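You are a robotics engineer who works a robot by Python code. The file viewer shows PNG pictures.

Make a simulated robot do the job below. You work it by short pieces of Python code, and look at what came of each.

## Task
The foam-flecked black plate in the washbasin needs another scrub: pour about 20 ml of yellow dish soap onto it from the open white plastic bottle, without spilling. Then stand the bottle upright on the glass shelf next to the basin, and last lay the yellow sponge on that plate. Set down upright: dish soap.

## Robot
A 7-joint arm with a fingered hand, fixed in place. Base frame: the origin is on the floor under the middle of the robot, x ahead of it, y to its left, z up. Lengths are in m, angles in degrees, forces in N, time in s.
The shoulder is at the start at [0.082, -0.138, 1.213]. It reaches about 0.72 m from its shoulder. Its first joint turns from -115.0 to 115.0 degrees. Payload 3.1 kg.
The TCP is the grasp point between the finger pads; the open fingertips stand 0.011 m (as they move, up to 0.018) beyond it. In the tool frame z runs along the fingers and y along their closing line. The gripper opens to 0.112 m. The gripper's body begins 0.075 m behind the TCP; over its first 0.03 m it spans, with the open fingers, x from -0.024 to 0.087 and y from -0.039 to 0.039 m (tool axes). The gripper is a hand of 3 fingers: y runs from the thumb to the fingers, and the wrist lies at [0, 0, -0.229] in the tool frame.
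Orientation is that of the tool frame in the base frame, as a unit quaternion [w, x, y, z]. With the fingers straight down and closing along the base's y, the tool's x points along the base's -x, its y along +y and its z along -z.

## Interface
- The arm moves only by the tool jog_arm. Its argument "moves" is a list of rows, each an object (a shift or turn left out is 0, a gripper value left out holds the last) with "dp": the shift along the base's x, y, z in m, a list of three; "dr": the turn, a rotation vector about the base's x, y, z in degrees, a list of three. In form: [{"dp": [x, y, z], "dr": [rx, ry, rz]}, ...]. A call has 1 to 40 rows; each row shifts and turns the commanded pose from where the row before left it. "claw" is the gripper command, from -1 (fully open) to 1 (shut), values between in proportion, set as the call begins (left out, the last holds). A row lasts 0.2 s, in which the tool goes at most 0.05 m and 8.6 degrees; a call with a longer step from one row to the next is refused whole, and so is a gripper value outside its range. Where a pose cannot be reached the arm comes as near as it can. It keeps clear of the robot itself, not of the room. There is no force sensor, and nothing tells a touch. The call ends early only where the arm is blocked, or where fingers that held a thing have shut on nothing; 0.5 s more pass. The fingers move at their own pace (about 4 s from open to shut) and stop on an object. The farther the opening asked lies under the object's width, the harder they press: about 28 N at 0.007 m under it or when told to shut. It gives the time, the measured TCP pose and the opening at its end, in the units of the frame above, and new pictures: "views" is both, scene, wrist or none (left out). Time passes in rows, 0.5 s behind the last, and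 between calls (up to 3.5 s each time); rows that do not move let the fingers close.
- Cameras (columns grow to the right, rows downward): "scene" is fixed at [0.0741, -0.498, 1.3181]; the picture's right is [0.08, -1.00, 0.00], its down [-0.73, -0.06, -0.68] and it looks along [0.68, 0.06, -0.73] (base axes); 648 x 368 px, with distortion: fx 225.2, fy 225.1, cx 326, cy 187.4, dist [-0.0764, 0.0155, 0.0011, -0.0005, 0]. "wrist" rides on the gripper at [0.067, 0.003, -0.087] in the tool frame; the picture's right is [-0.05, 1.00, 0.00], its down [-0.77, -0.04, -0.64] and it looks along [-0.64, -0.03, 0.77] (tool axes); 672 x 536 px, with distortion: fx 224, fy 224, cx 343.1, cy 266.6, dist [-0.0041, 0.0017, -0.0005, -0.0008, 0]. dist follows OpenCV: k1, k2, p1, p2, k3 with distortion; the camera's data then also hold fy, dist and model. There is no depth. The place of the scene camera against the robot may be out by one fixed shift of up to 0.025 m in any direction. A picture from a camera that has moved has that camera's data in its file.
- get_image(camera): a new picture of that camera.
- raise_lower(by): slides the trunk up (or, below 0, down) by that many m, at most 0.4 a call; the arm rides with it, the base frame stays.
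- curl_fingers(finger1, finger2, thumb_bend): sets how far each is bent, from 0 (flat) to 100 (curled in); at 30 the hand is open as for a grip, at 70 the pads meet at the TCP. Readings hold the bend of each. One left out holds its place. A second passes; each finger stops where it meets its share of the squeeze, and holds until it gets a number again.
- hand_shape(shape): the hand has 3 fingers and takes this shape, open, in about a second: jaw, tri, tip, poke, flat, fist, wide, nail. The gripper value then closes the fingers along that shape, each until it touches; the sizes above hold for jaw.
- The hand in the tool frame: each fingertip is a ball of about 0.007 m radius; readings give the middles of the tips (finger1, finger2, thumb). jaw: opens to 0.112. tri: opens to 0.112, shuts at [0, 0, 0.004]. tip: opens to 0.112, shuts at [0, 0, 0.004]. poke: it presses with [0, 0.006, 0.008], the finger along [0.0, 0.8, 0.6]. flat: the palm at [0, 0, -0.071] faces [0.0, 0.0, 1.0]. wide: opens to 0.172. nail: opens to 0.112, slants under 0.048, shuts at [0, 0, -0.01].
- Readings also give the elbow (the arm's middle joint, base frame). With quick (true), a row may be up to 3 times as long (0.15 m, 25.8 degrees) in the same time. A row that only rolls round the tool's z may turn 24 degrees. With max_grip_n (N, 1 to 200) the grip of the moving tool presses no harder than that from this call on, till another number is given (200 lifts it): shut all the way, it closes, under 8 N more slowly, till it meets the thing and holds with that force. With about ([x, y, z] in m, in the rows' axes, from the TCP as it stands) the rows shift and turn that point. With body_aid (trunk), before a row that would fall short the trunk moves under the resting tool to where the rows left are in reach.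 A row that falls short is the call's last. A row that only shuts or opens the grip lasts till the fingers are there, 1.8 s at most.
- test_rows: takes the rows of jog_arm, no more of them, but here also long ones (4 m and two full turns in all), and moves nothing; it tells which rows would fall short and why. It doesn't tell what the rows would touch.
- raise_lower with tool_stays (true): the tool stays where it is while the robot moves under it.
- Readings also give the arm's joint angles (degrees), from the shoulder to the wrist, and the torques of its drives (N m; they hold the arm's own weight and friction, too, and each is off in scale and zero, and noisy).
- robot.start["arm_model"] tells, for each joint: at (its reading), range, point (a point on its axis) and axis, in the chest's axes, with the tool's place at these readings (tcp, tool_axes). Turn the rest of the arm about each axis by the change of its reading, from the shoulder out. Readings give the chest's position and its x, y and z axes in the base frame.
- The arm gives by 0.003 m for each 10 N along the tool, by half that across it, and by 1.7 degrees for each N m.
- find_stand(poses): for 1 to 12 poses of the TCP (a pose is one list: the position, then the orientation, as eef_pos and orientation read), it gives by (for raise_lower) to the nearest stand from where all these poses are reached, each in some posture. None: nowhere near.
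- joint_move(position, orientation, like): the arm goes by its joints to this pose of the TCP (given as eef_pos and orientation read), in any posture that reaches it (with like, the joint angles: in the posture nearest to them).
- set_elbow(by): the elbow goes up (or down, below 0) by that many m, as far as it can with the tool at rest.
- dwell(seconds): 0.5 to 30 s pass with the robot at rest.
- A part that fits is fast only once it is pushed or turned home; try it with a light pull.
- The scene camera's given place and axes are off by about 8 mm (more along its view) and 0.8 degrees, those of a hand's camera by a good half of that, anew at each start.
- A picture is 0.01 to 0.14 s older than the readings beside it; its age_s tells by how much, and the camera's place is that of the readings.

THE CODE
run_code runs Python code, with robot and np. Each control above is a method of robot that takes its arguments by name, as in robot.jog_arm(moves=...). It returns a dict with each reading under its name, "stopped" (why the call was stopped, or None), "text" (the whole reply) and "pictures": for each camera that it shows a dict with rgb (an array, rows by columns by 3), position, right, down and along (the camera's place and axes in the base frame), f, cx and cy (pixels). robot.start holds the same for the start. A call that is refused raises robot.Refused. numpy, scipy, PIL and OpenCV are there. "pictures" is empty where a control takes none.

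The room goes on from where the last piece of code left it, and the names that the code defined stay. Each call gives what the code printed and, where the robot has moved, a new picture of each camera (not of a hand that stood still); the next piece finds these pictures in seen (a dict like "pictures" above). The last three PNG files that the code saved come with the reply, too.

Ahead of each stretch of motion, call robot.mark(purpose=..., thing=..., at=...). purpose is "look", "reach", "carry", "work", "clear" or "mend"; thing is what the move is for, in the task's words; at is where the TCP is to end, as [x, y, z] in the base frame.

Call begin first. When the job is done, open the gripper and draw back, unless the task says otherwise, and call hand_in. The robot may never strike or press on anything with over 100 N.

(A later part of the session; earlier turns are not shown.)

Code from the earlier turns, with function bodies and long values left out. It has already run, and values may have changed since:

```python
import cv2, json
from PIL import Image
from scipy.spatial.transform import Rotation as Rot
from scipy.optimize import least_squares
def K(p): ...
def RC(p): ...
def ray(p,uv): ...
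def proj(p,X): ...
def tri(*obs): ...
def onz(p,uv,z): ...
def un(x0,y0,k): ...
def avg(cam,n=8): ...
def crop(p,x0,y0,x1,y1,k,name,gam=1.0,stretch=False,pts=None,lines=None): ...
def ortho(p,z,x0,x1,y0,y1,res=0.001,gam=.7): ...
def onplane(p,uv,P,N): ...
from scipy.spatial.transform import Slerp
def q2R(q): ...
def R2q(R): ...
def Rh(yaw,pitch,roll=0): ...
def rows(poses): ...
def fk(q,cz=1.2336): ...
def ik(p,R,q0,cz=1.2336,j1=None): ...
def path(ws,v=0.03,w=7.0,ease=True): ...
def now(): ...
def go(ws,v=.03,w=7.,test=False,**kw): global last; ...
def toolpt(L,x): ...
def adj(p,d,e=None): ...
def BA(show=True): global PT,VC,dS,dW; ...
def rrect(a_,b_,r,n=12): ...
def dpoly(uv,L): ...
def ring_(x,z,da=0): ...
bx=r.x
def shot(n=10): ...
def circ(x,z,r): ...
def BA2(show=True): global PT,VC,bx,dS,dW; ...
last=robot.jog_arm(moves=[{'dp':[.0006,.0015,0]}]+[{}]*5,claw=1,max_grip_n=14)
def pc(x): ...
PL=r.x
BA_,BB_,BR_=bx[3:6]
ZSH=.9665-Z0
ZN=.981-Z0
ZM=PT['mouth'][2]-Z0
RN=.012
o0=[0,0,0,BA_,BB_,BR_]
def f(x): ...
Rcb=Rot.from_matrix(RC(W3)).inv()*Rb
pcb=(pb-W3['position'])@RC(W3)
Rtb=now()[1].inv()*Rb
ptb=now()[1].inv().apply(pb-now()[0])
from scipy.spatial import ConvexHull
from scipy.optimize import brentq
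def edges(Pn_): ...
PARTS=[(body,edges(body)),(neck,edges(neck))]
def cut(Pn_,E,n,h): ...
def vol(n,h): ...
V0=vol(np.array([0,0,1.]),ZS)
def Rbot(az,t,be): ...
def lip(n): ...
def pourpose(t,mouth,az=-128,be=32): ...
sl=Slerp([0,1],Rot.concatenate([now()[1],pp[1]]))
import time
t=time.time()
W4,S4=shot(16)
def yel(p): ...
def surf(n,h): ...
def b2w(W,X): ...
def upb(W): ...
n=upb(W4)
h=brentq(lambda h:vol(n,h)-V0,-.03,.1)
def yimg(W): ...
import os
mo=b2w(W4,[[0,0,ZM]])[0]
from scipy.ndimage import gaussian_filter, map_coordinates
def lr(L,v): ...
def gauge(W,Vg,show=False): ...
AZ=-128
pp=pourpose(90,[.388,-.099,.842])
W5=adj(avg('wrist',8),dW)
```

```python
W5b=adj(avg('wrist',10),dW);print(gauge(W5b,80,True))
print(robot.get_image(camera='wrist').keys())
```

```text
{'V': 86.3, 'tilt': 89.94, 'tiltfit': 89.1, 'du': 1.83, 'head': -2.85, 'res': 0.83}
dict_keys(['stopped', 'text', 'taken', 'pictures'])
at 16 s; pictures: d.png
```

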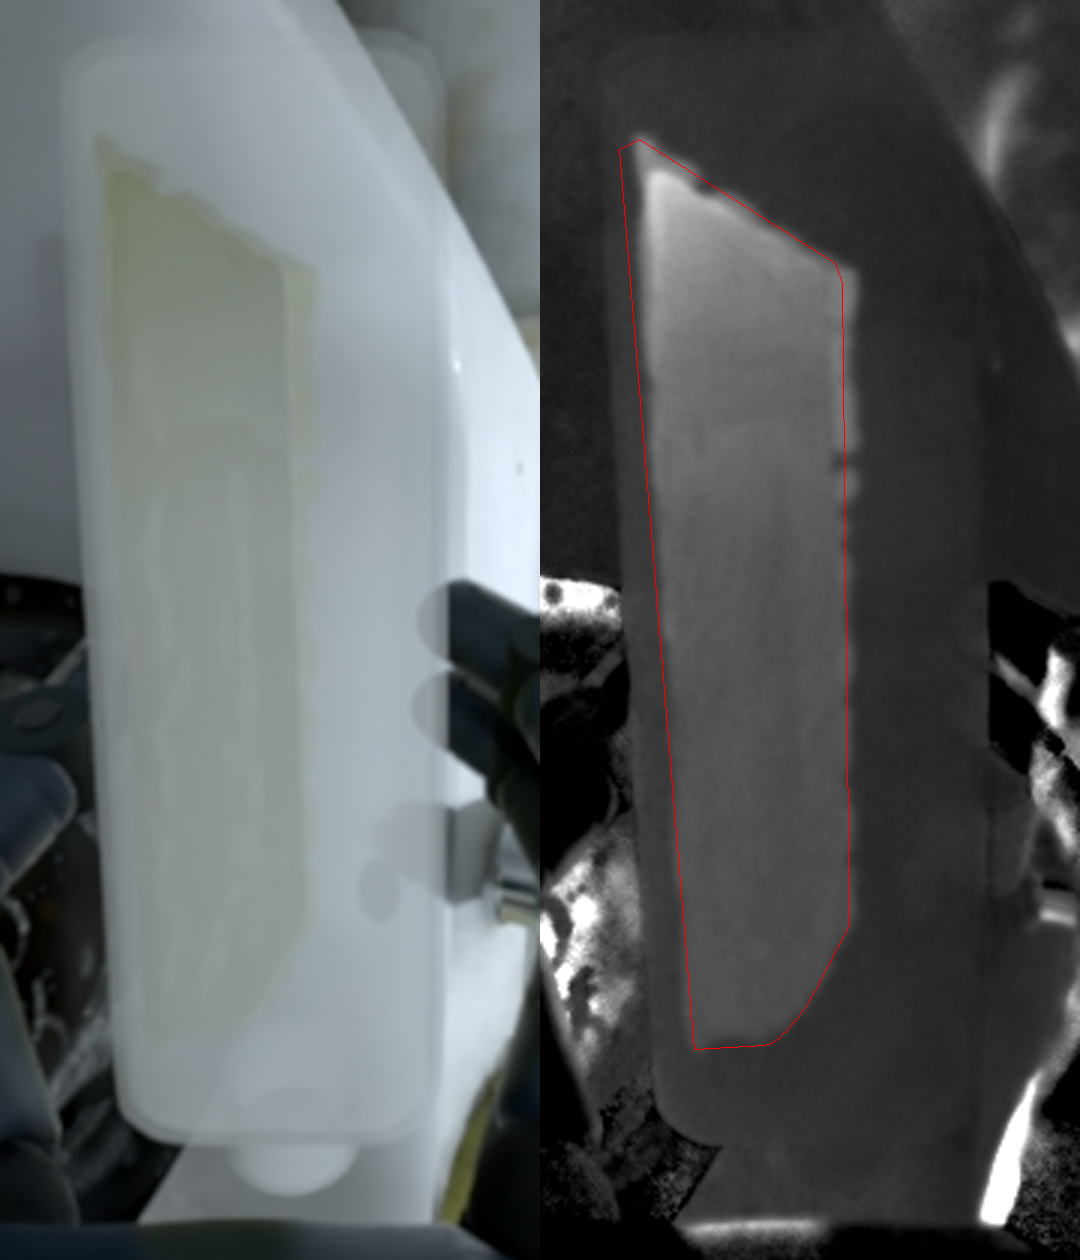

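```python
def lum(W): return np.log(W['rgb'][...,:2].mean(2).astype(np.float32)+1)
def panel(Ws,name='d.png'):
    ims=[]
    for W in Ws:
        g=gaussian_filter(lum(W),(1.5,.9),order=(0,1))[70:450,250:370]
        ims.append(cv2.resize(np.clip(128+g*9000,0,255).astype(np.uint8),None,fx=3.4,fy=3.4,interpolation=cv2.INTER_CUBIC))
    Image.fromarray(np.hstack(ims)).save(name)
panel([W4,W5,W5b])
def gauge2(W,Vg,v0=140,v1=335,show=False):
    n=upb(W);G_=gaussian_filter(lum(W),(1.5,.9),order=(0,1));G_=np.clip(G_,-.02,.02)
    h=brentq(lambda h:vol(n,h)-Vg,-.08,.1,xtol=1e-5)
    ye=lambda z:(h-n[0]*BA_-n[2]*z)/n[1]
    zs=np.linspace(.008,.135,70);best=(-9,)
    def sc(d0,d1):
        y=ye(zs)+d0+d1*(zs-.075);uv=proj(W,b2w(W,np.c_[0*zs+BA_,y,zs]));ok=y>-BB_+BR_
        return (map_coordinates(G_,[uv[:,1],uv[:,0]],order=1)*ok).mean()
    best=max((sc(d0,d1),d0,d1) for d0 in np.arange(-.004,.0041,.0005) for d1 in np.arange(-.05,.031,.007))
    best=max((sc(d0,d1),d0,d1) for d0 in best[1]+np.arange(-.0005,.00051,.00005) for d1 in best[2]+np.arange(-.007,.0071,.001))
    _,d0,d1=best;m=n-[0,0,d1*n[1]];hh=h+n[1]*(d0-d1*.075);k=np.linalg.norm(m);m/=k;hh/=k
    if show:
        crop(W,235,40,415,460,3,'a.png',.8,True);crop(yimg(W),235,40,415,460,3,'b.png');crop(W,235,40,415,460,3,'c.png',.8,True,lines=[b2w(W,surf(m,hh))])
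        im=np.hstack([np.array(Image.open(x)) for x in('a.png','b.png','c.png')]);[os.remove(x) for x in('a.png','b.png','c.png')];Image.fromarray(im).save('g.png')
    return dict(V=round(vol(m,hh),1),tilt=round(float(np.degrees(np.arccos(n[2]))),2),tiltfit=round(float(np.degrees(np.arccos(m[2]))),2),head=round(float(hh-lip(m))*1000,2),score=round(float(best[0]),4))
for W in (W4,W5):print(gauge2(W,80))
print(gauge2(W5b,80,show=True))
```

```text
{'V': 83.5, 'tilt': 79.84, 'tiltfit': 79.84, 'head': -20.27, 'score': 0.02}
{'V': 73.6, 'tilt': 89.97, 'tiltfit': 88.8, 'head': -5.06, 'score': 0.0197}
{'V': 72.8, 'tilt': 89.94, 'tiltfit': 90.14, 'head': -2.88, 'score': 0.0199}
at 16 s; pictures: d.png, g.png
```

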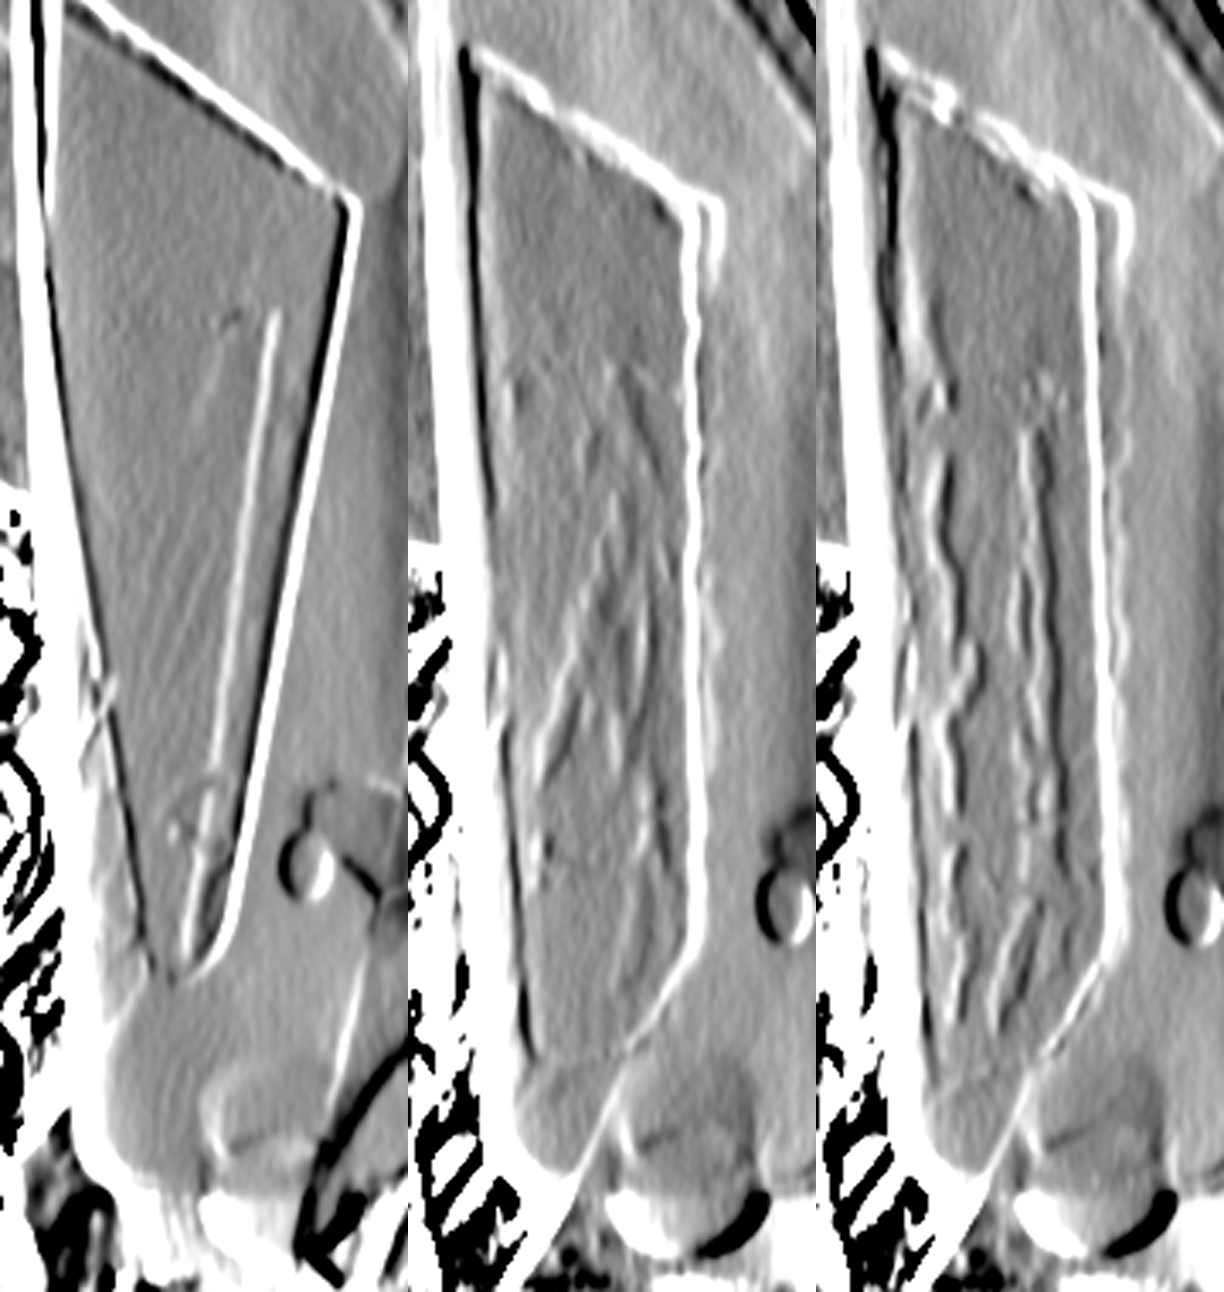

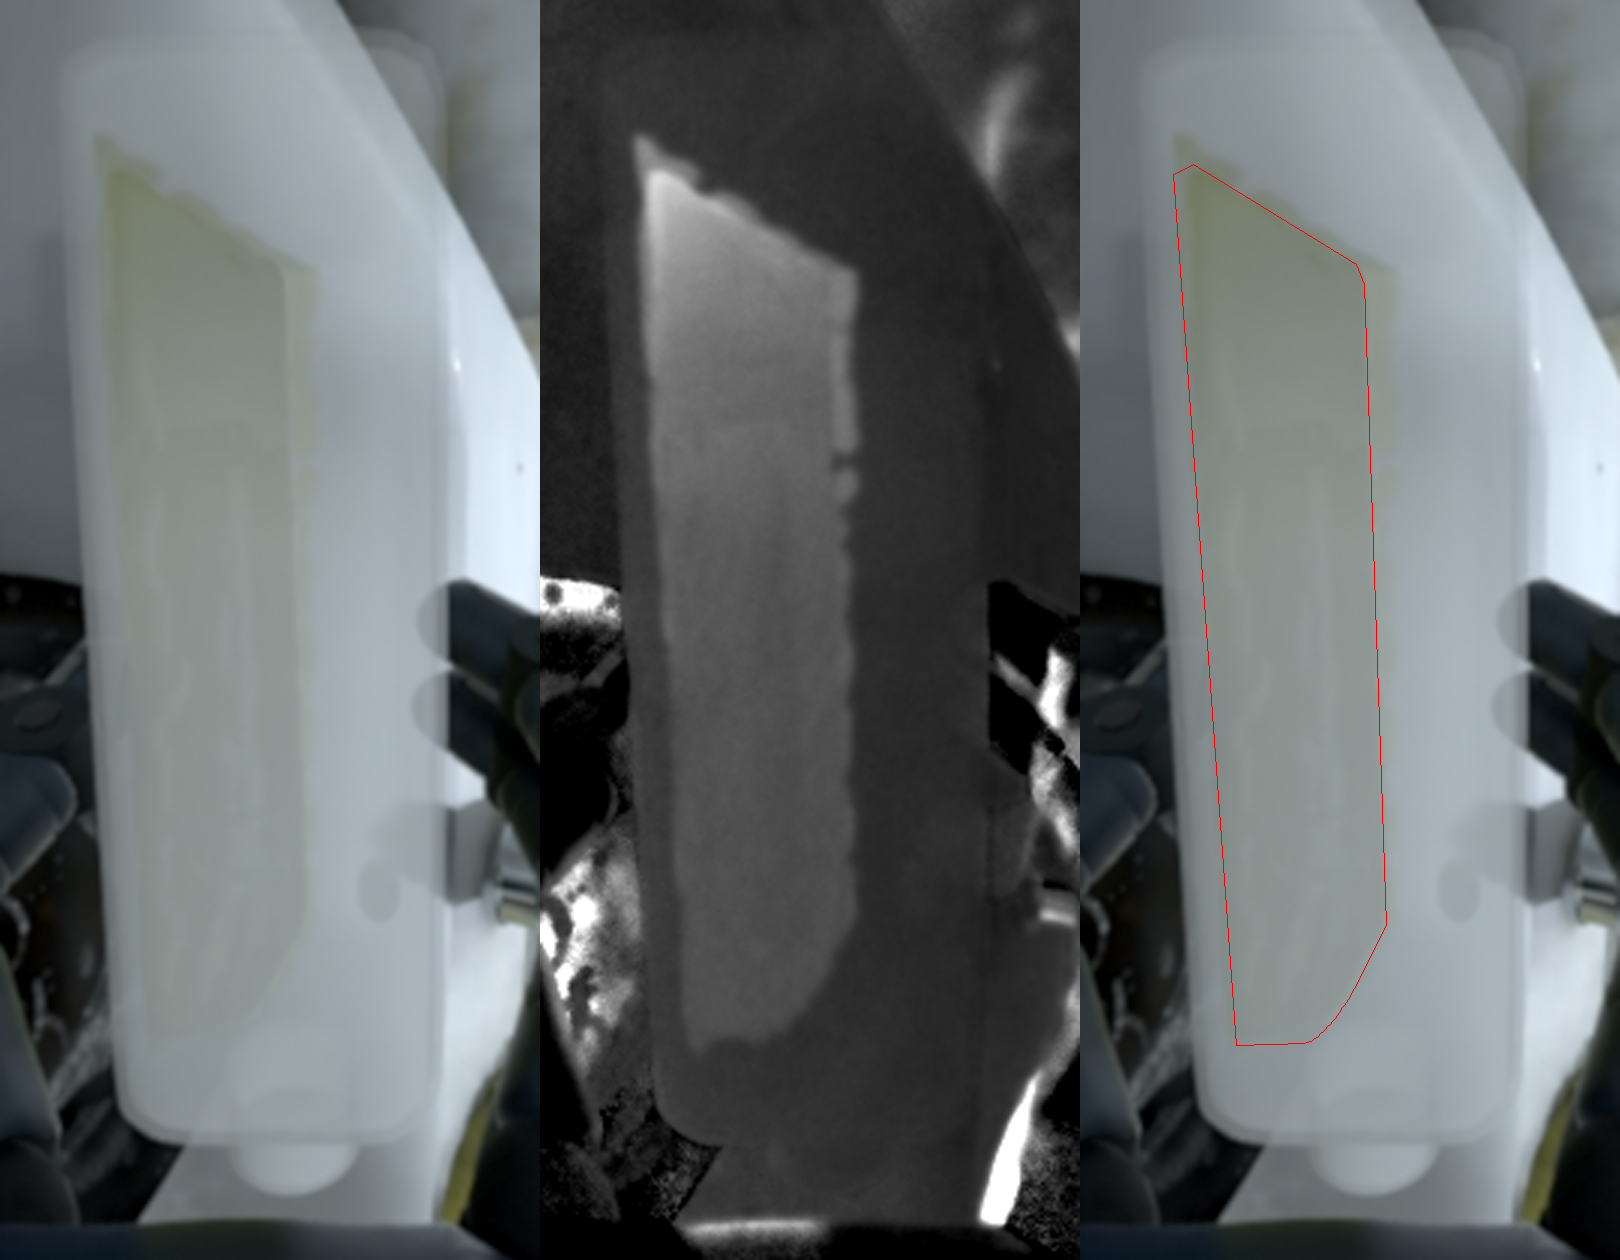

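```python
def gauge2(W,Vg,show=False):
    n=upb(W);G_=np.clip(gaussian_filter(lum(W),(1.5,1.),order=(0,1)),-.06,.06)
    h=brentq(lambda h:vol(n,h)-Vg,-.08,.1,xtol=1e-5)
    ye=lambda z:(h-n[0]*BA_-n[2]*z)/n[1]
    zs=np.linspace(.008,.135,70)
    def sc(d0,d1):
        y=ye(zs)+d0+d1*(zs-.075);uv=proj(W,b2w(W,np.c_[0*zs+BA_,y,zs]));ok=y>-BB_+BR_
        return (map_coordinates(G_,[uv[:,1],uv[:,0]],order=1)*ok).mean()
    best=max((sc(d0,d1),d0,d1) for d0 in np.arange(-.004,.0041,.0005) for d1 in np.arange(-.07,.031,.007))
    best=max((sc(d0,d1),d0,d1) for d0 in best[1]+np.arange(-.0005,.00051,.00005) for d1 in best[2]+np.arange(-.007,.0071,.001))
    _,d0,d1=best;m=n-[0,0,d1*n[1]];hh=h+n[1]*(d0-d1*.075);k=np.linalg.norm(m);m/=k;hh/=k
    if show:
        crop(W,235,40,415,460,3,'a.png',.8,True);crop(yimg(W),235,40,415,460,3,'b.png');crop(W,235,40,415,460,3,'c.png',.8,True,lines=[b2w(W,surf(m,hh))])
        im=np.hstack([np.array(Image.open(x)) for x in('a.png','b.png','c.png')]);[os.remove(x) for x in('a.png','b.png','c.png')];Image.fromarray(im).save('g.png')
    return dict(V=round(vol(m,hh),1),tilt=round(float(np.degrees(np.arccos(n[2]))),2),tiltfit=round(float(np.degrees(np.arccos(m[2]))),2),head=round(float(hh-lip(m))*1000,2),score=round(float(best[0]),4))
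print(gauge2(W5,73));g=gauge2(W5b,73);print(g);VB=g['V']
S5=adj(avg('scene',6),dS)
MP=[.388,-.099,.835]
go([pourpose(94,MP)],v=.01,w=1.5)
HW=[]
for i in range(4):
    W=adj(avg('wrist',4),dW);g=gauge2(W,g['V'],True);HW.append((last['clock'],W,g));print(last['clock'],g)
    if VB-g['V']>17:
        go([pourpose(86,[.388,-.099,.85])],v=.015,w=4);break
    if i<3:last=robot.dwell(seconds=.6)
S6=adj(avg('scene',5),dS);crop(S6,140,170,260,280,8,'s.png',.7)
panel([x[1] for x in HW])
```

```text
{'V': 73.2, 'tilt': 89.97, 'tiltfit': 88.9, 'head': -4.95, 'score': 0.026}
{'V': 73.4, 'tilt': 89.94, 'tiltfit': 90.28, 'head': -2.56, 'score': 0.0259}
5 clock: 17.5
eef_pos: [0.4423, -0.0246, 0.8457]
orientation: [0.316, 0.698, 0.473, 0.435]
gripper_width: 0.0453
shape: jaw
bend: [55.0, 55.0, 53.0]
fingertips: [[0.0096, 0.0282, 0.0058], [-0.0103, 0.0285, 0.005], [0.0004, -0.0321, 0.0035]]
joint angles: [82.3, -120.3, 96.6, 100.0, 36.5, -78.3, 30.7]
joint torques: [0.46, 0.11, -6.43, -1.54, 0.12, -0.65, 0.08]
elbow: [0.2589, 0.0033, 1.1686]
joints allow a turn about the tool's z of: [150.0, -220.0]
trunk travel left (down, up): [-0.81, 0.18]
chest position: [0.0007, -0.0004, 1.2299]
chest axes: [[1.0, 0.0, -0.0005], [0.0, 1.0, -0.0004], [0.0005, 0.0004, 1.0]]
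17.5 {'V': 73.5, 'tilt': 93.56, 'tiltfit': 90.16, 'head': -2.75, 'score': 0.0274}
18.1 {'V': 73.6, 'tilt': 93.57, 'tiltfit': 90.18, 'head': -2.72, 'score': 0.0276}
18.7 {'V': 73.3, 'tilt': 93.57, 'tiltfit': 90.13, 'head': -2.83, 'score': 0.0277}
19.3 {'V': 73.4, 'tilt': 93.57, 'tiltfit': 90.17, 'head': -2.75, 'score': 0.0274}
at 19 s; pictures: scene, wrist, g.png, s.png, d.png
```

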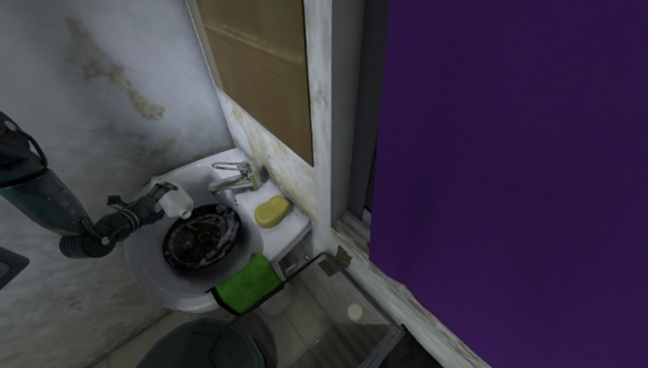

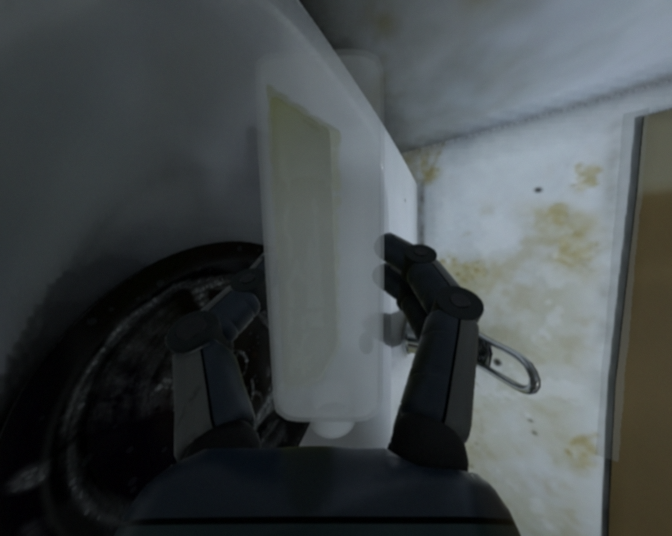

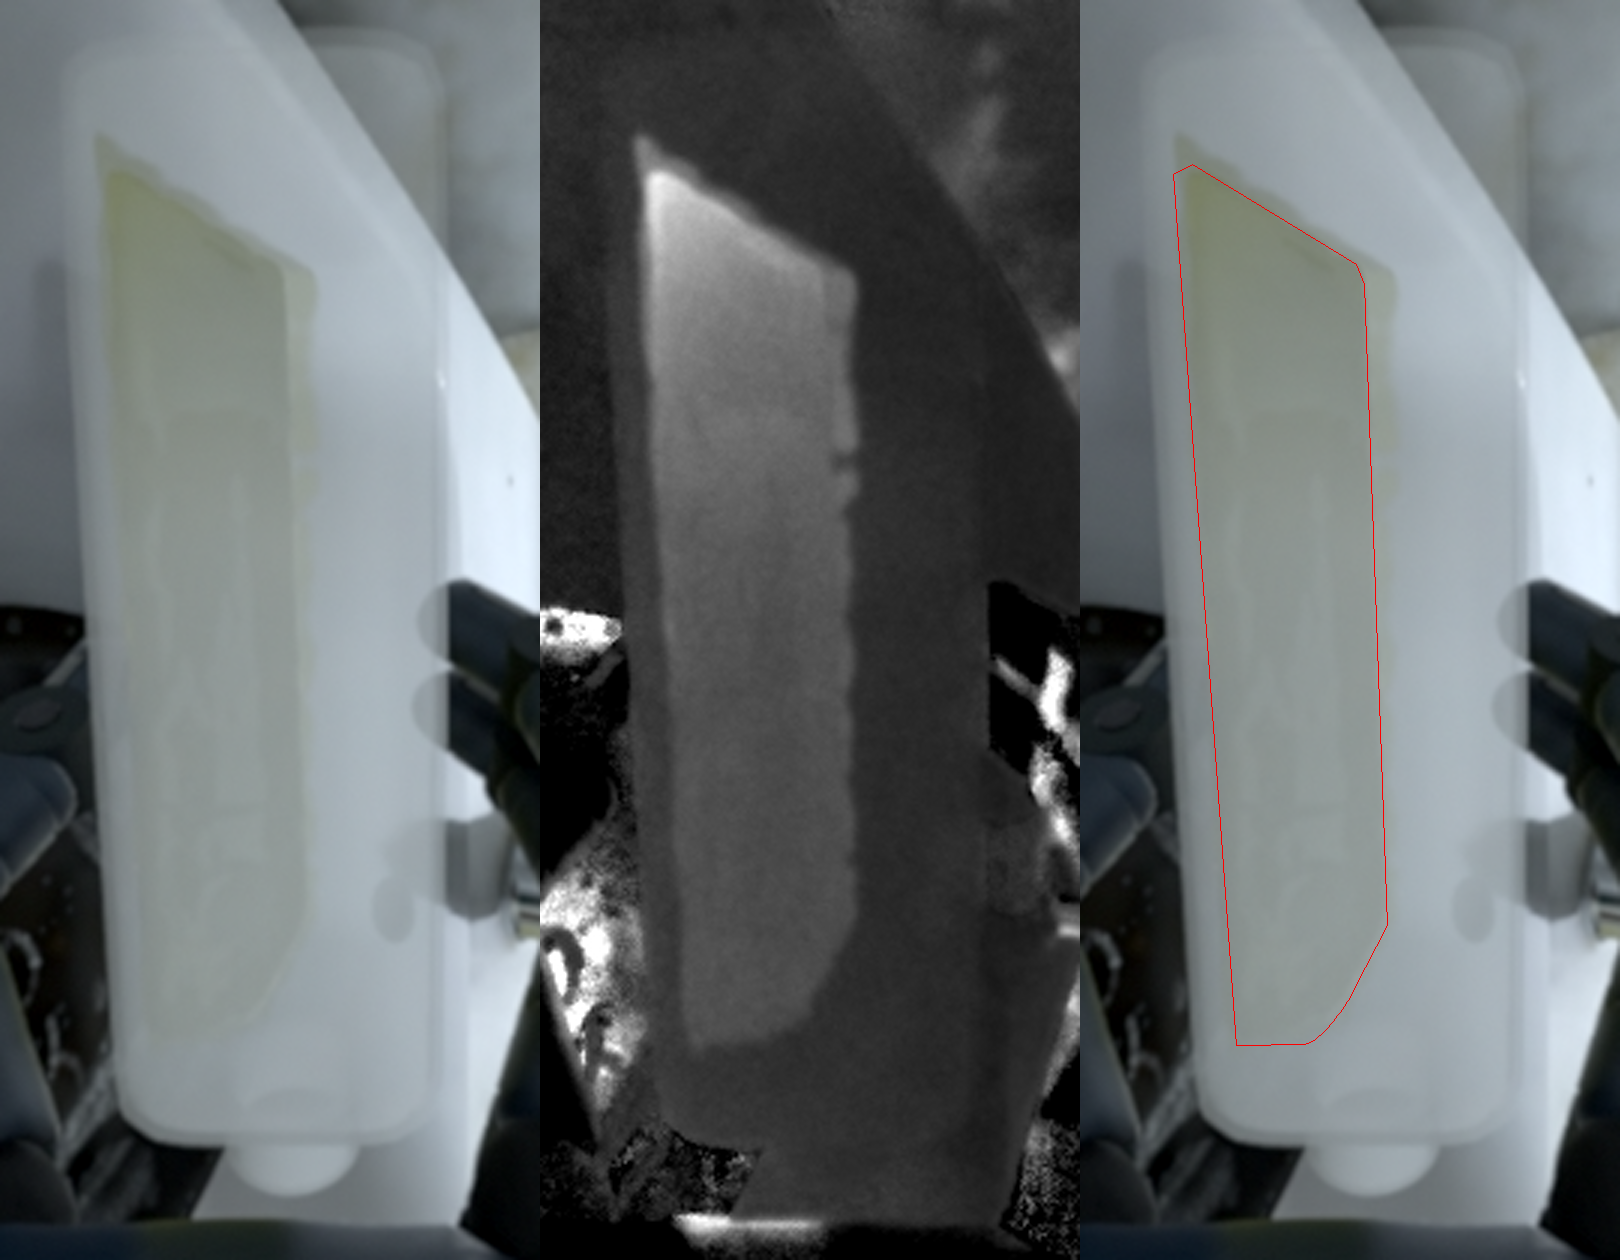

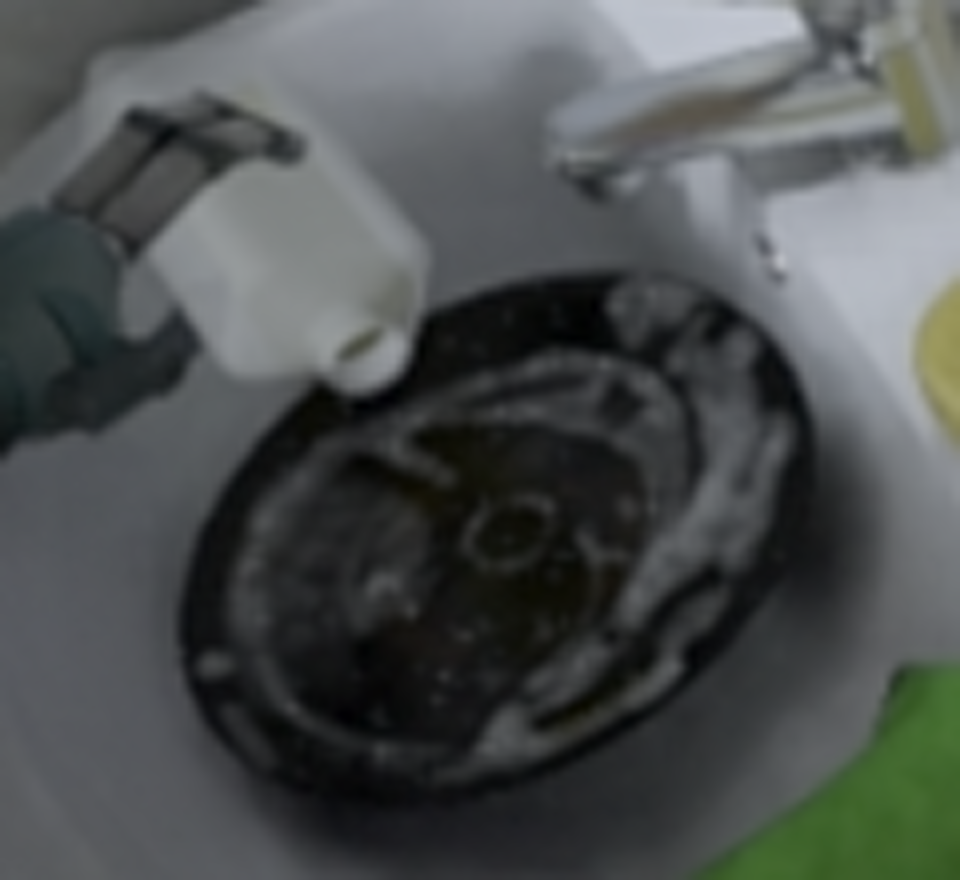

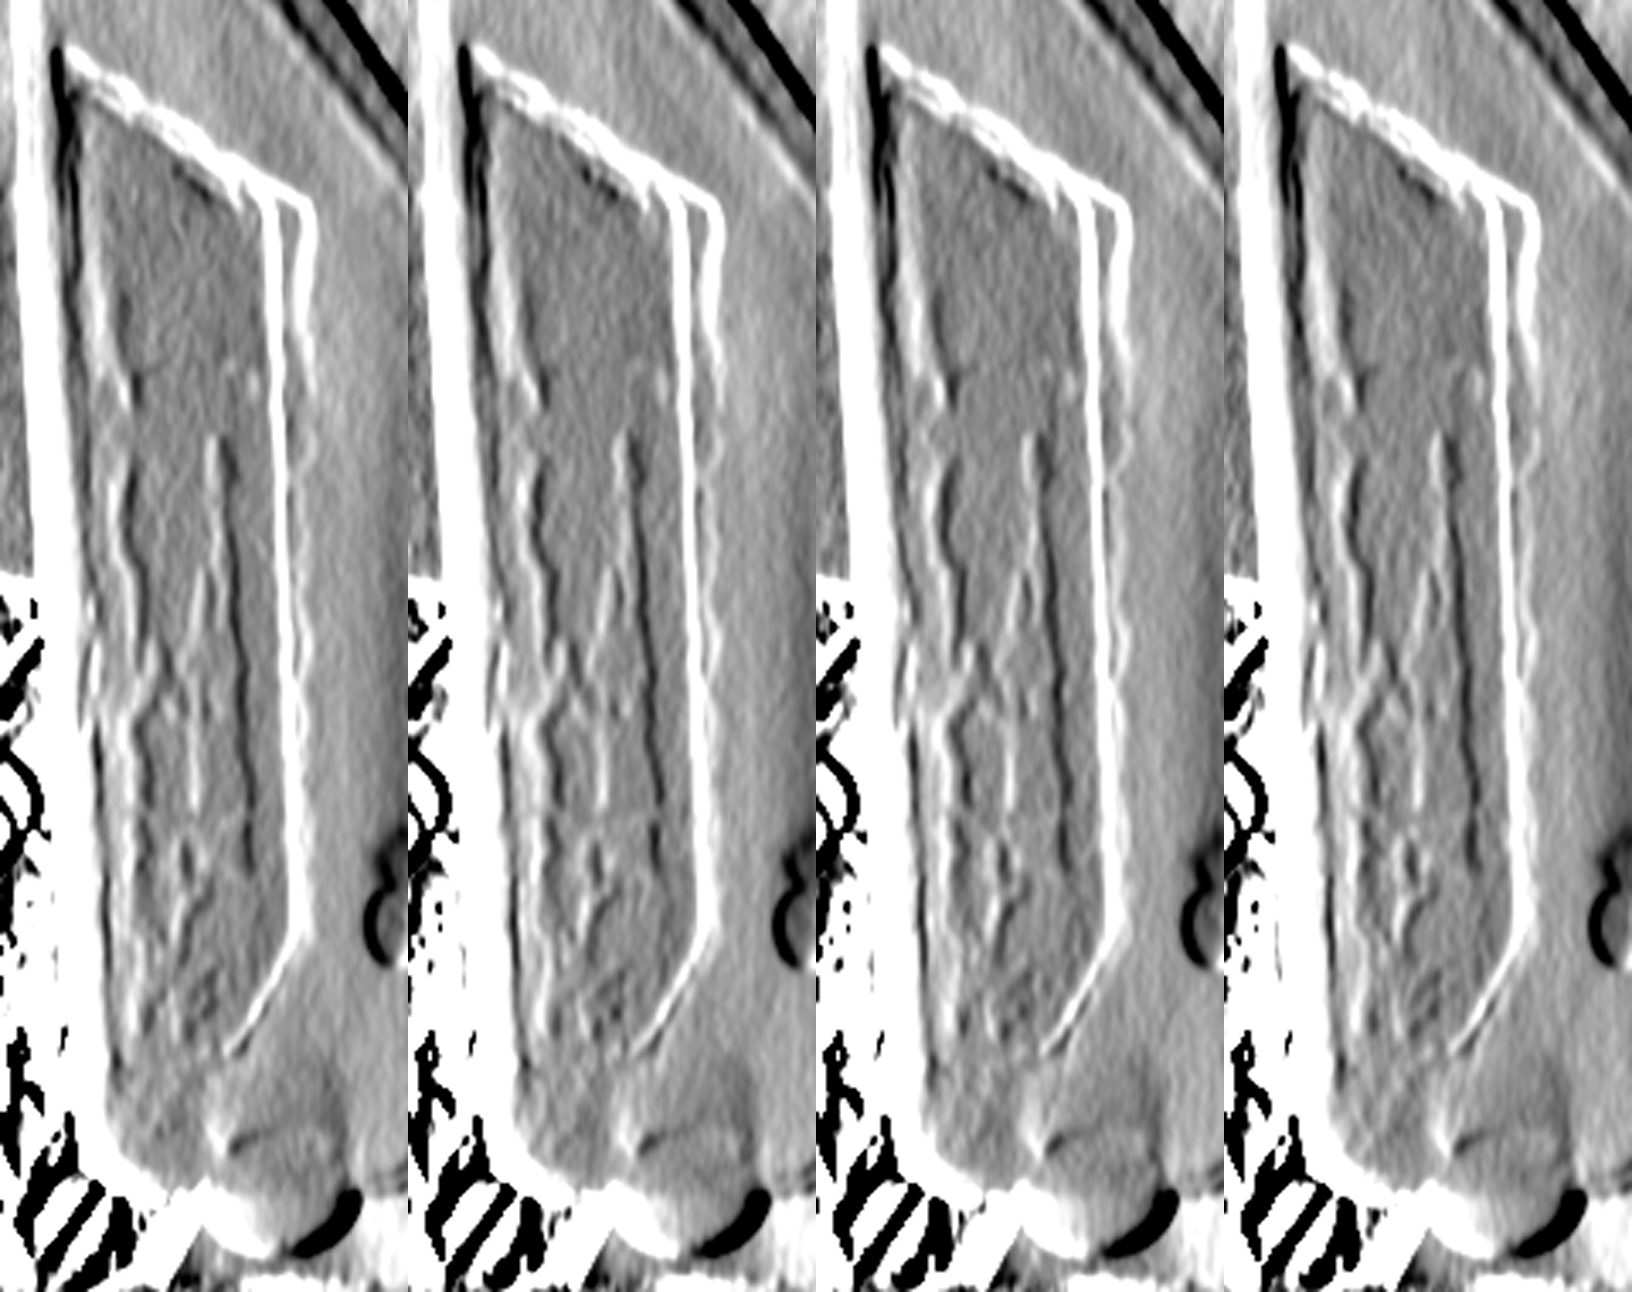

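```python
def gauge2(W,Vg,show=False):
    n=upb(W);G_=np.clip(gaussian_filter(lum(W),(1.5,1.),order=(0,1)),-.06,.06)
    h=brentq(lambda h:vol(n,h)-Vg,-.08,.1,xtol=1e-5)
    ye=lambda z:(h-n[0]*BA_-n[2]*z)/n[1]
    zs=np.linspace(.008,.135,70)
    def sc(d0,d1):
        y=ye(zs)+d0+d1*(zs-.075);uv=proj(W,b2w(W,np.c_[0*zs+BA_,y,zs]));ok=y>-BB_+BR_
        return (map_coordinates(G_,[uv[:,1],uv[:,0]],order=1)*ok).mean()
    best=max((sc(d0,d1),d0,d1) for d0 in np.arange(-.005,.0041,.0005) for d1 in np.arange(-.17,.08,.007))
    best=max((sc(d0,d1),d0,d1) for d0 in best[1]+np.arange(-.0005,.00051,.00005) for d1 in best[2]+np.arange(-.007,.0071,.001))
    _,d0,d1=best;m=n-[0,0,d1*n[1]];hh=h+n[1]*(d0-d1*.075);k=np.linalg.norm(m);m/=k;hh/=k
    if show:
        crop(W,235,40,415,460,3,'a.png',.8,True);crop(yimg(W),235,40,415,460,3,'b.png');crop(W,235,40,415,460,3,'c.png',.8,True,lines=[b2w(W,surf(m,hh))])
        im=np.hstack([np.array(Image.open(x)) for x in('a.png','b.png','c.png')]);[os.remove(x) for x in('a.png','b.png','c.png')];Image.fromarray(im).save('g.png')
    return dict(V=round(vol(m,hh),1),tilt=round(float(np.degrees(np.arccos(n[2]))),2),tiltfit=round(float(np.degrees(np.arccos(m[2]))),2),head=round(float(hh-lip(m))*1000,2),score=round(float(best[0]),4))
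HAX=np.cross([0,0,1],[np.cos(np.radians(AZ)),np.sin(np.radians(AZ)),0])
def tilt(steps,dz=0):
    global last
    ab=now()[1].apply(ptb+Rtb.apply([0,0,ZM]))
    last=robot.jog_arm(moves=[{'dr':(HAX*d).tolist(),'dp':[0,0,dz*abs(d)]} for d in steps],about=ab.tolist())
def read():
    global g
    W=adj(avg('wrist',4),dW);g=gauge2(W,g['V'],True);HW.append((last['clock'],W,g));print(last['clock'],g,'out',round(VB-g['V'],1))
    return VB-g['V'],(HW[-2][2]['V']-g['V'])/max(HW[-1][0]-HW[-2][0],.3)
tilt([.9,.9,.8]);back=False
for i in range(12):
    out,rate=read()
    if out+.8*rate>18 or g['score']<.011:
        tilt([-4,-5,-3],.0022);back=True;print('back');break
    if i>=3 and out+4.5*rate<16:break
    if i==0 and g['tiltfit']<90.5:break
    last=robot.dwell(seconds=.5)
S6=adj(avg('scene',5),dS);crop(S6,140,170,260,280,8,'s.png',.7)
panel([x[1] for x in HW[-4:]])
```

```text
20.1 {'V': 73.9, 'tilt': 96.35, 'tiltfit': 91.76, 'head': -0.03, 'score': 0.0283} out -0.5
22.0 {'V': 67.8, 'tilt': 96.36, 'tiltfit': 96.26, 'head': 6.01, 'score': 0.0294} out 5.6
23.3 {'V': 66.0, 'tilt': 96.36, 'tiltfit': 96.65, 'head': 6.31, 'score': 0.0268} out 7.4
23.9 {'V': 66.0, 'tilt': 96.36, 'tiltfit': 96.65, 'head': 6.3, 'score': 0.027} out 7.4
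at 24 s; pictures: scene, wrist, g.png, s.png, d.png
```

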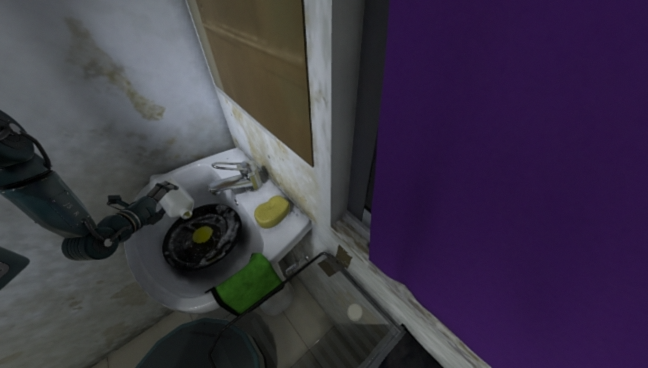

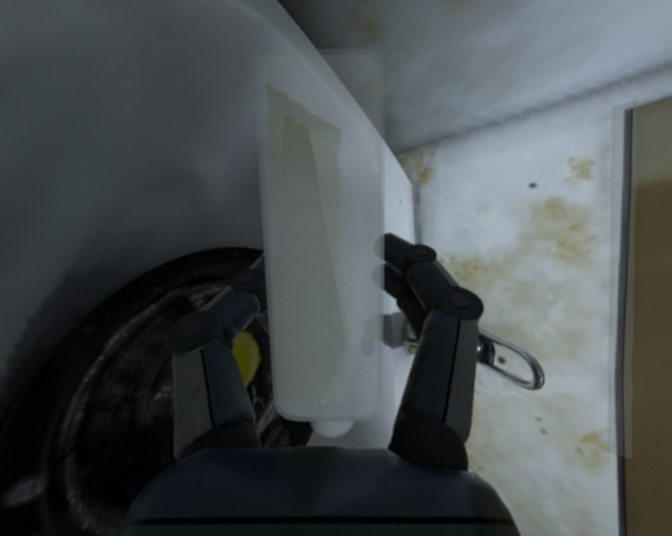

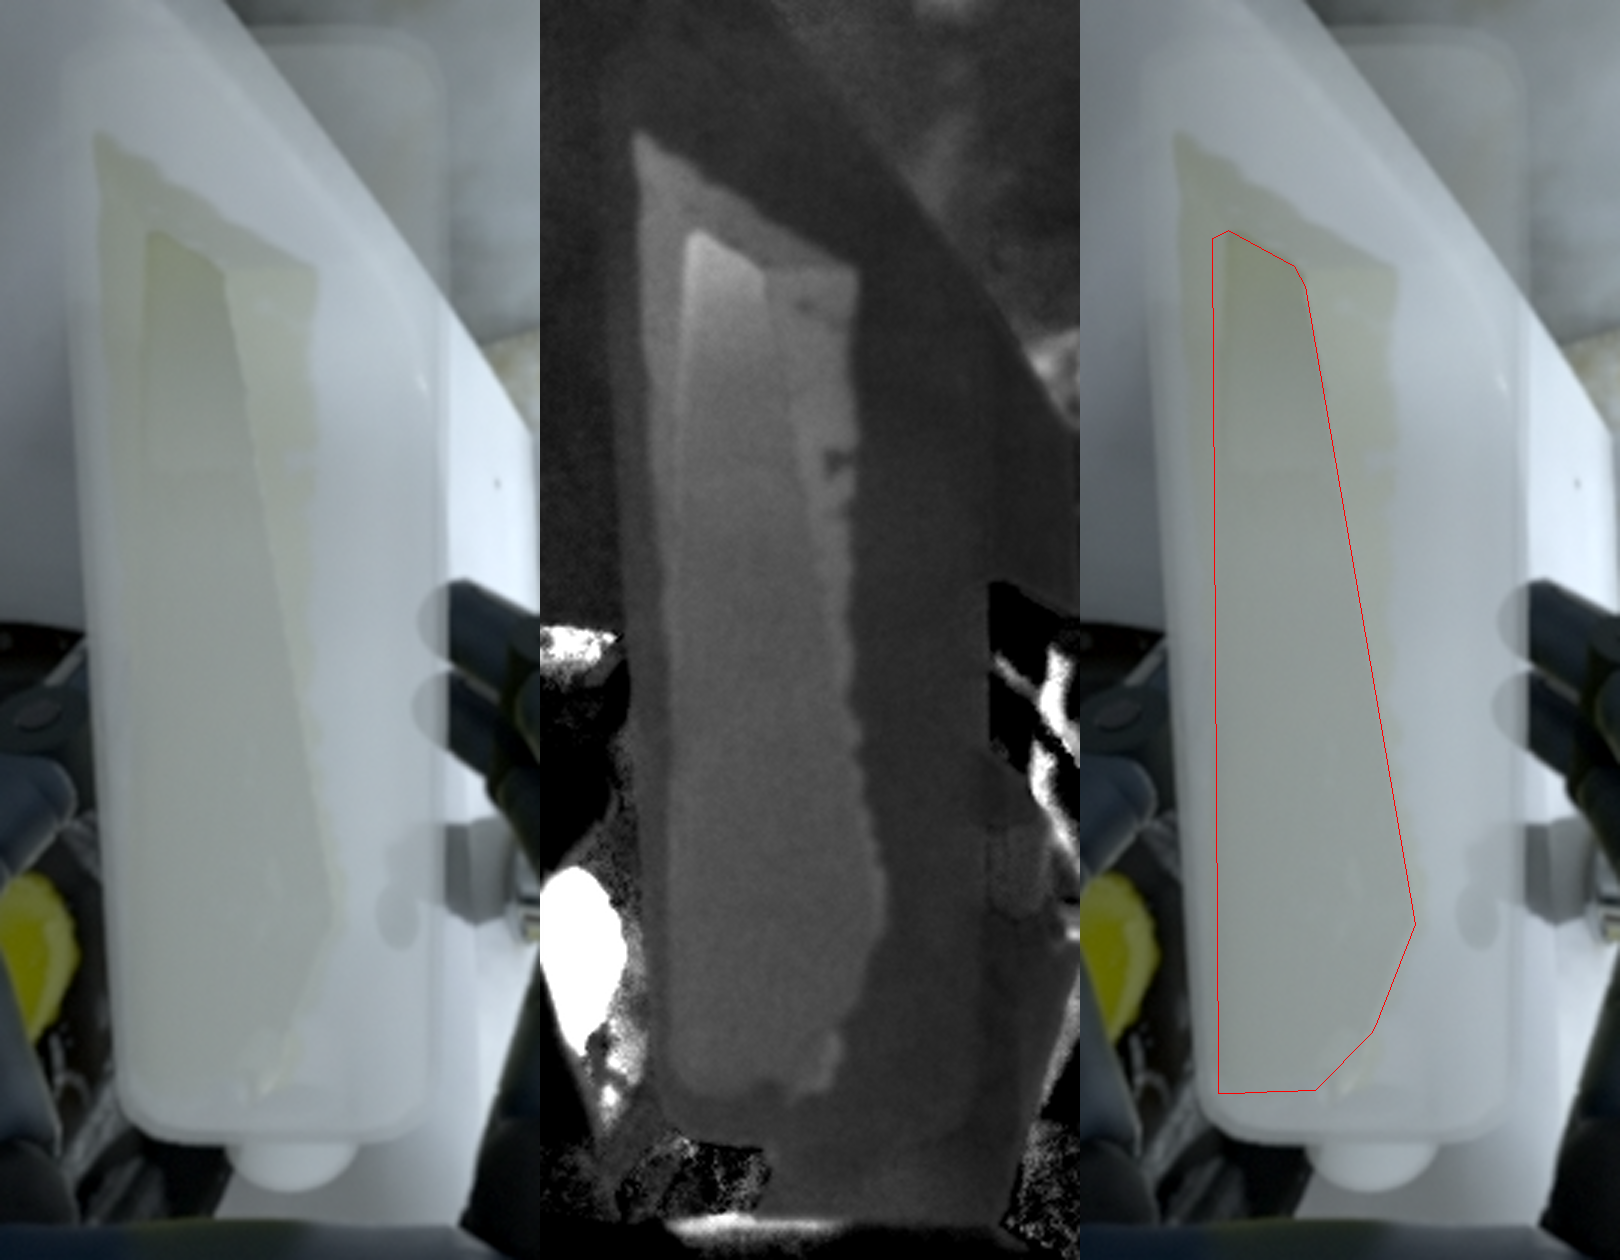

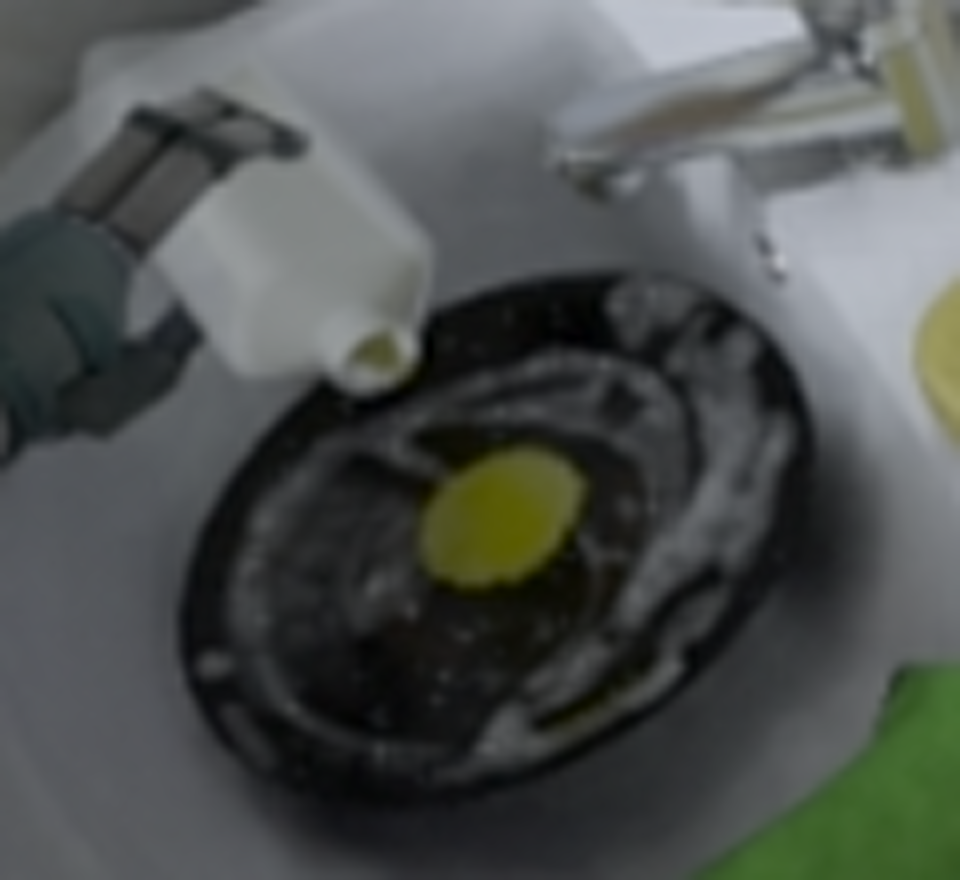

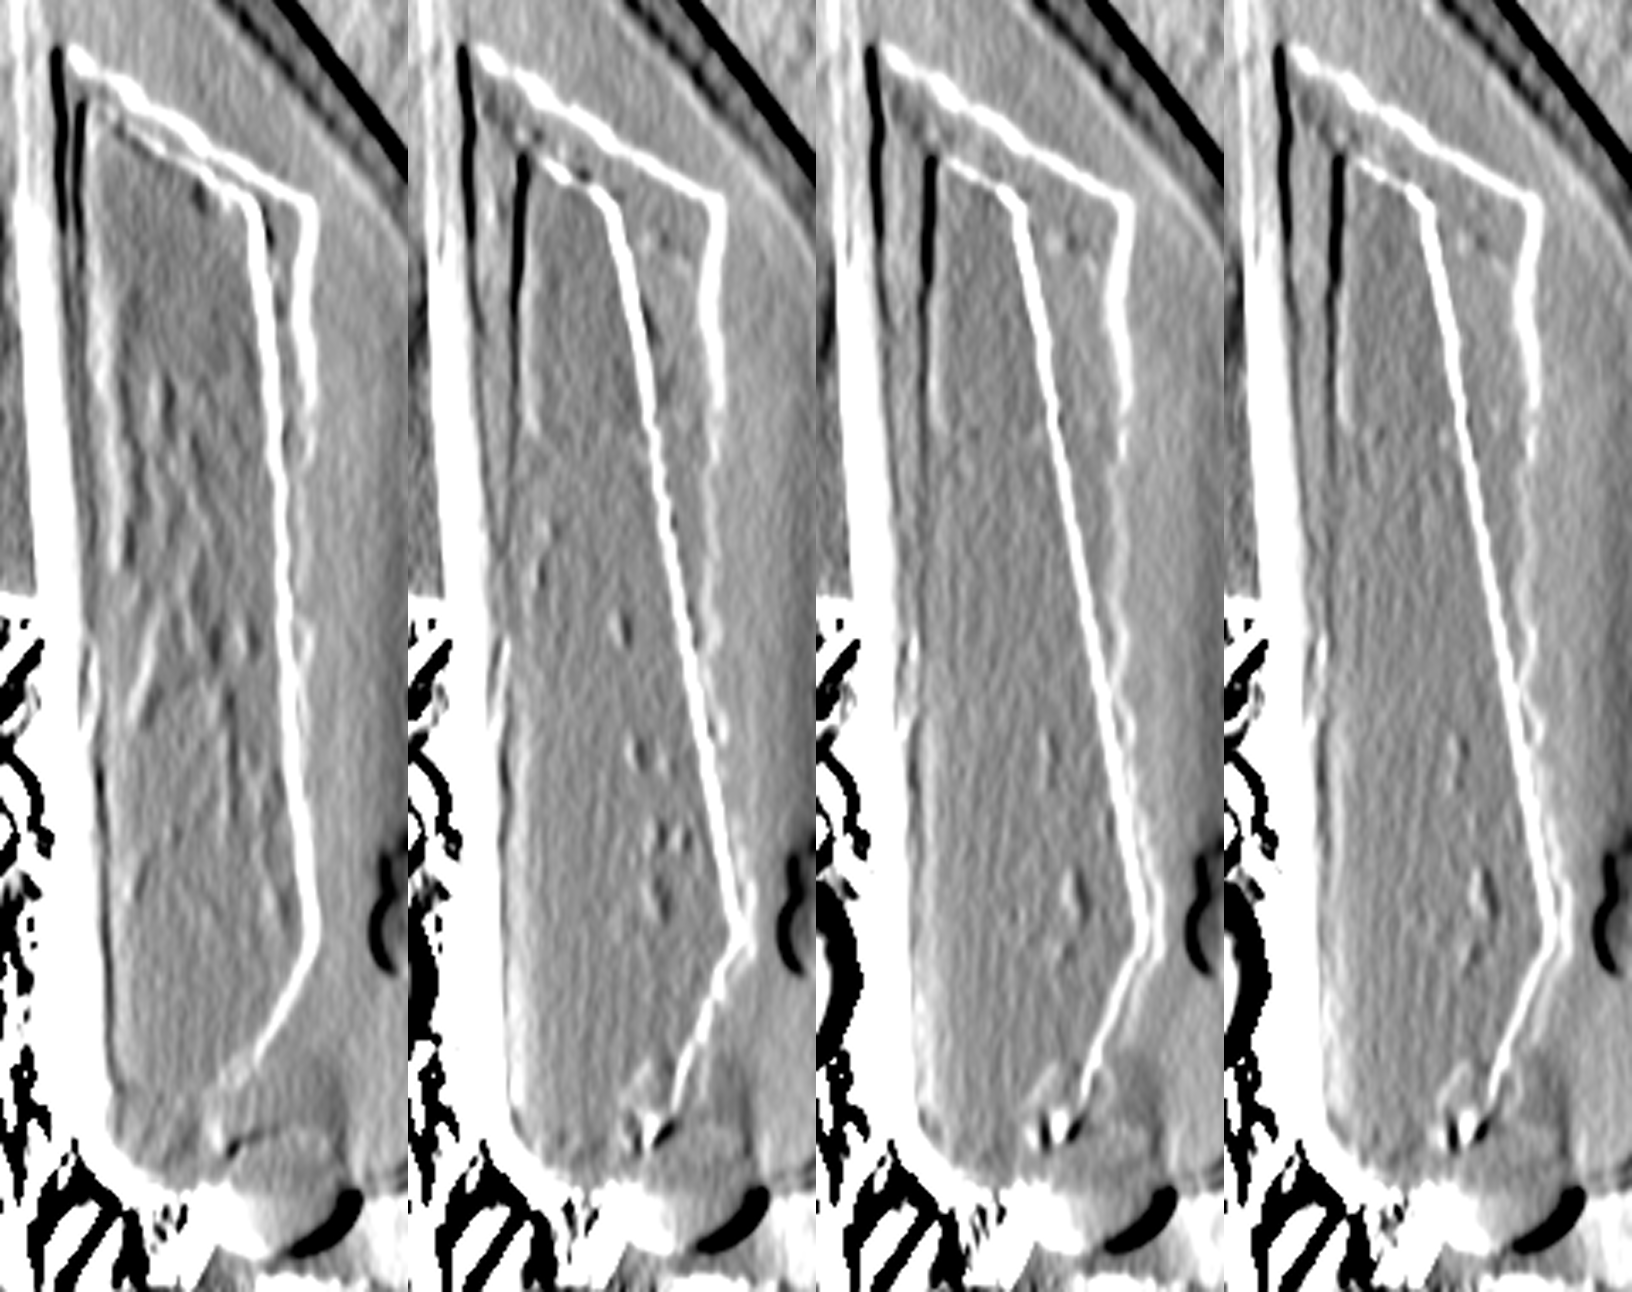

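```python
def crest(n): return ZN*n[2]-RN*np.hypot(n[0],n[1])
def nt(t): return Rbot(0,t,32).inv().apply([0,0,1])
n=nt(96.65);hd=brentq(lambda h:vol(n,h)-66,-.08,.1)-crest(n);print('head',hd)
print([(t,round(VB-vol(nt(t+.3),crest(nt(t+.3))+hd),1)) for t in (96.35,97,97.5,98,98.5,99,100,101,102)])
def puddle(S,name=None):
    im=ortho(S,.722,.26,.51,-.23,.02,.0005,1.).astype(float);a=S['rgb'].astype(np.float32);Y=(a[...,0]+a[...,1])/2-a[...,2]
    xs=np.arange(.28,.49,.0005);ys=np.arange(-.21,0,.0005);X,Yy=np.meshgrid(xs,ys,indexing='ij');uv=proj(S,np.c_[X.ravel(),Yy.ravel(),0*X.ravel()+.722])
    m=map_coordinates(Y,[uv[:,1],uv[:,0]],order=1).reshape(X.shape);k=(m>22)&(np.hypot(X-PL[0],Yy-PL[1])<.1)
    return round(k.sum()*.0025,1),X[k].mean(),Yy[k].mean()
print(puddle(S6));S7=adj(avg('scene',4),dS);print(puddle(S7));read()
```

```text
head 0.004661683871608011
[(96.35, 7.4), (97, 12.6), (97.5, 16.3), (98, 19.7), (98.5, 23.0), (99, 26.0), (100, 31.1), (101, 35.3), (102, 38.8)]
(np.float64(28.6), np.float64(0.394101021566402), np.float64(-0.09355430891469471))
(np.float64(28.7), np.float64(0.3940883864784807), np.float64(-0.09356643143404762))
23.9 {'V': 66.0, 'tilt': 96.36, 'tiltfit': 96.65, 'head': 6.3, 'score': 0.0267} out 7.4
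at 24 s; pictures: g.png
```

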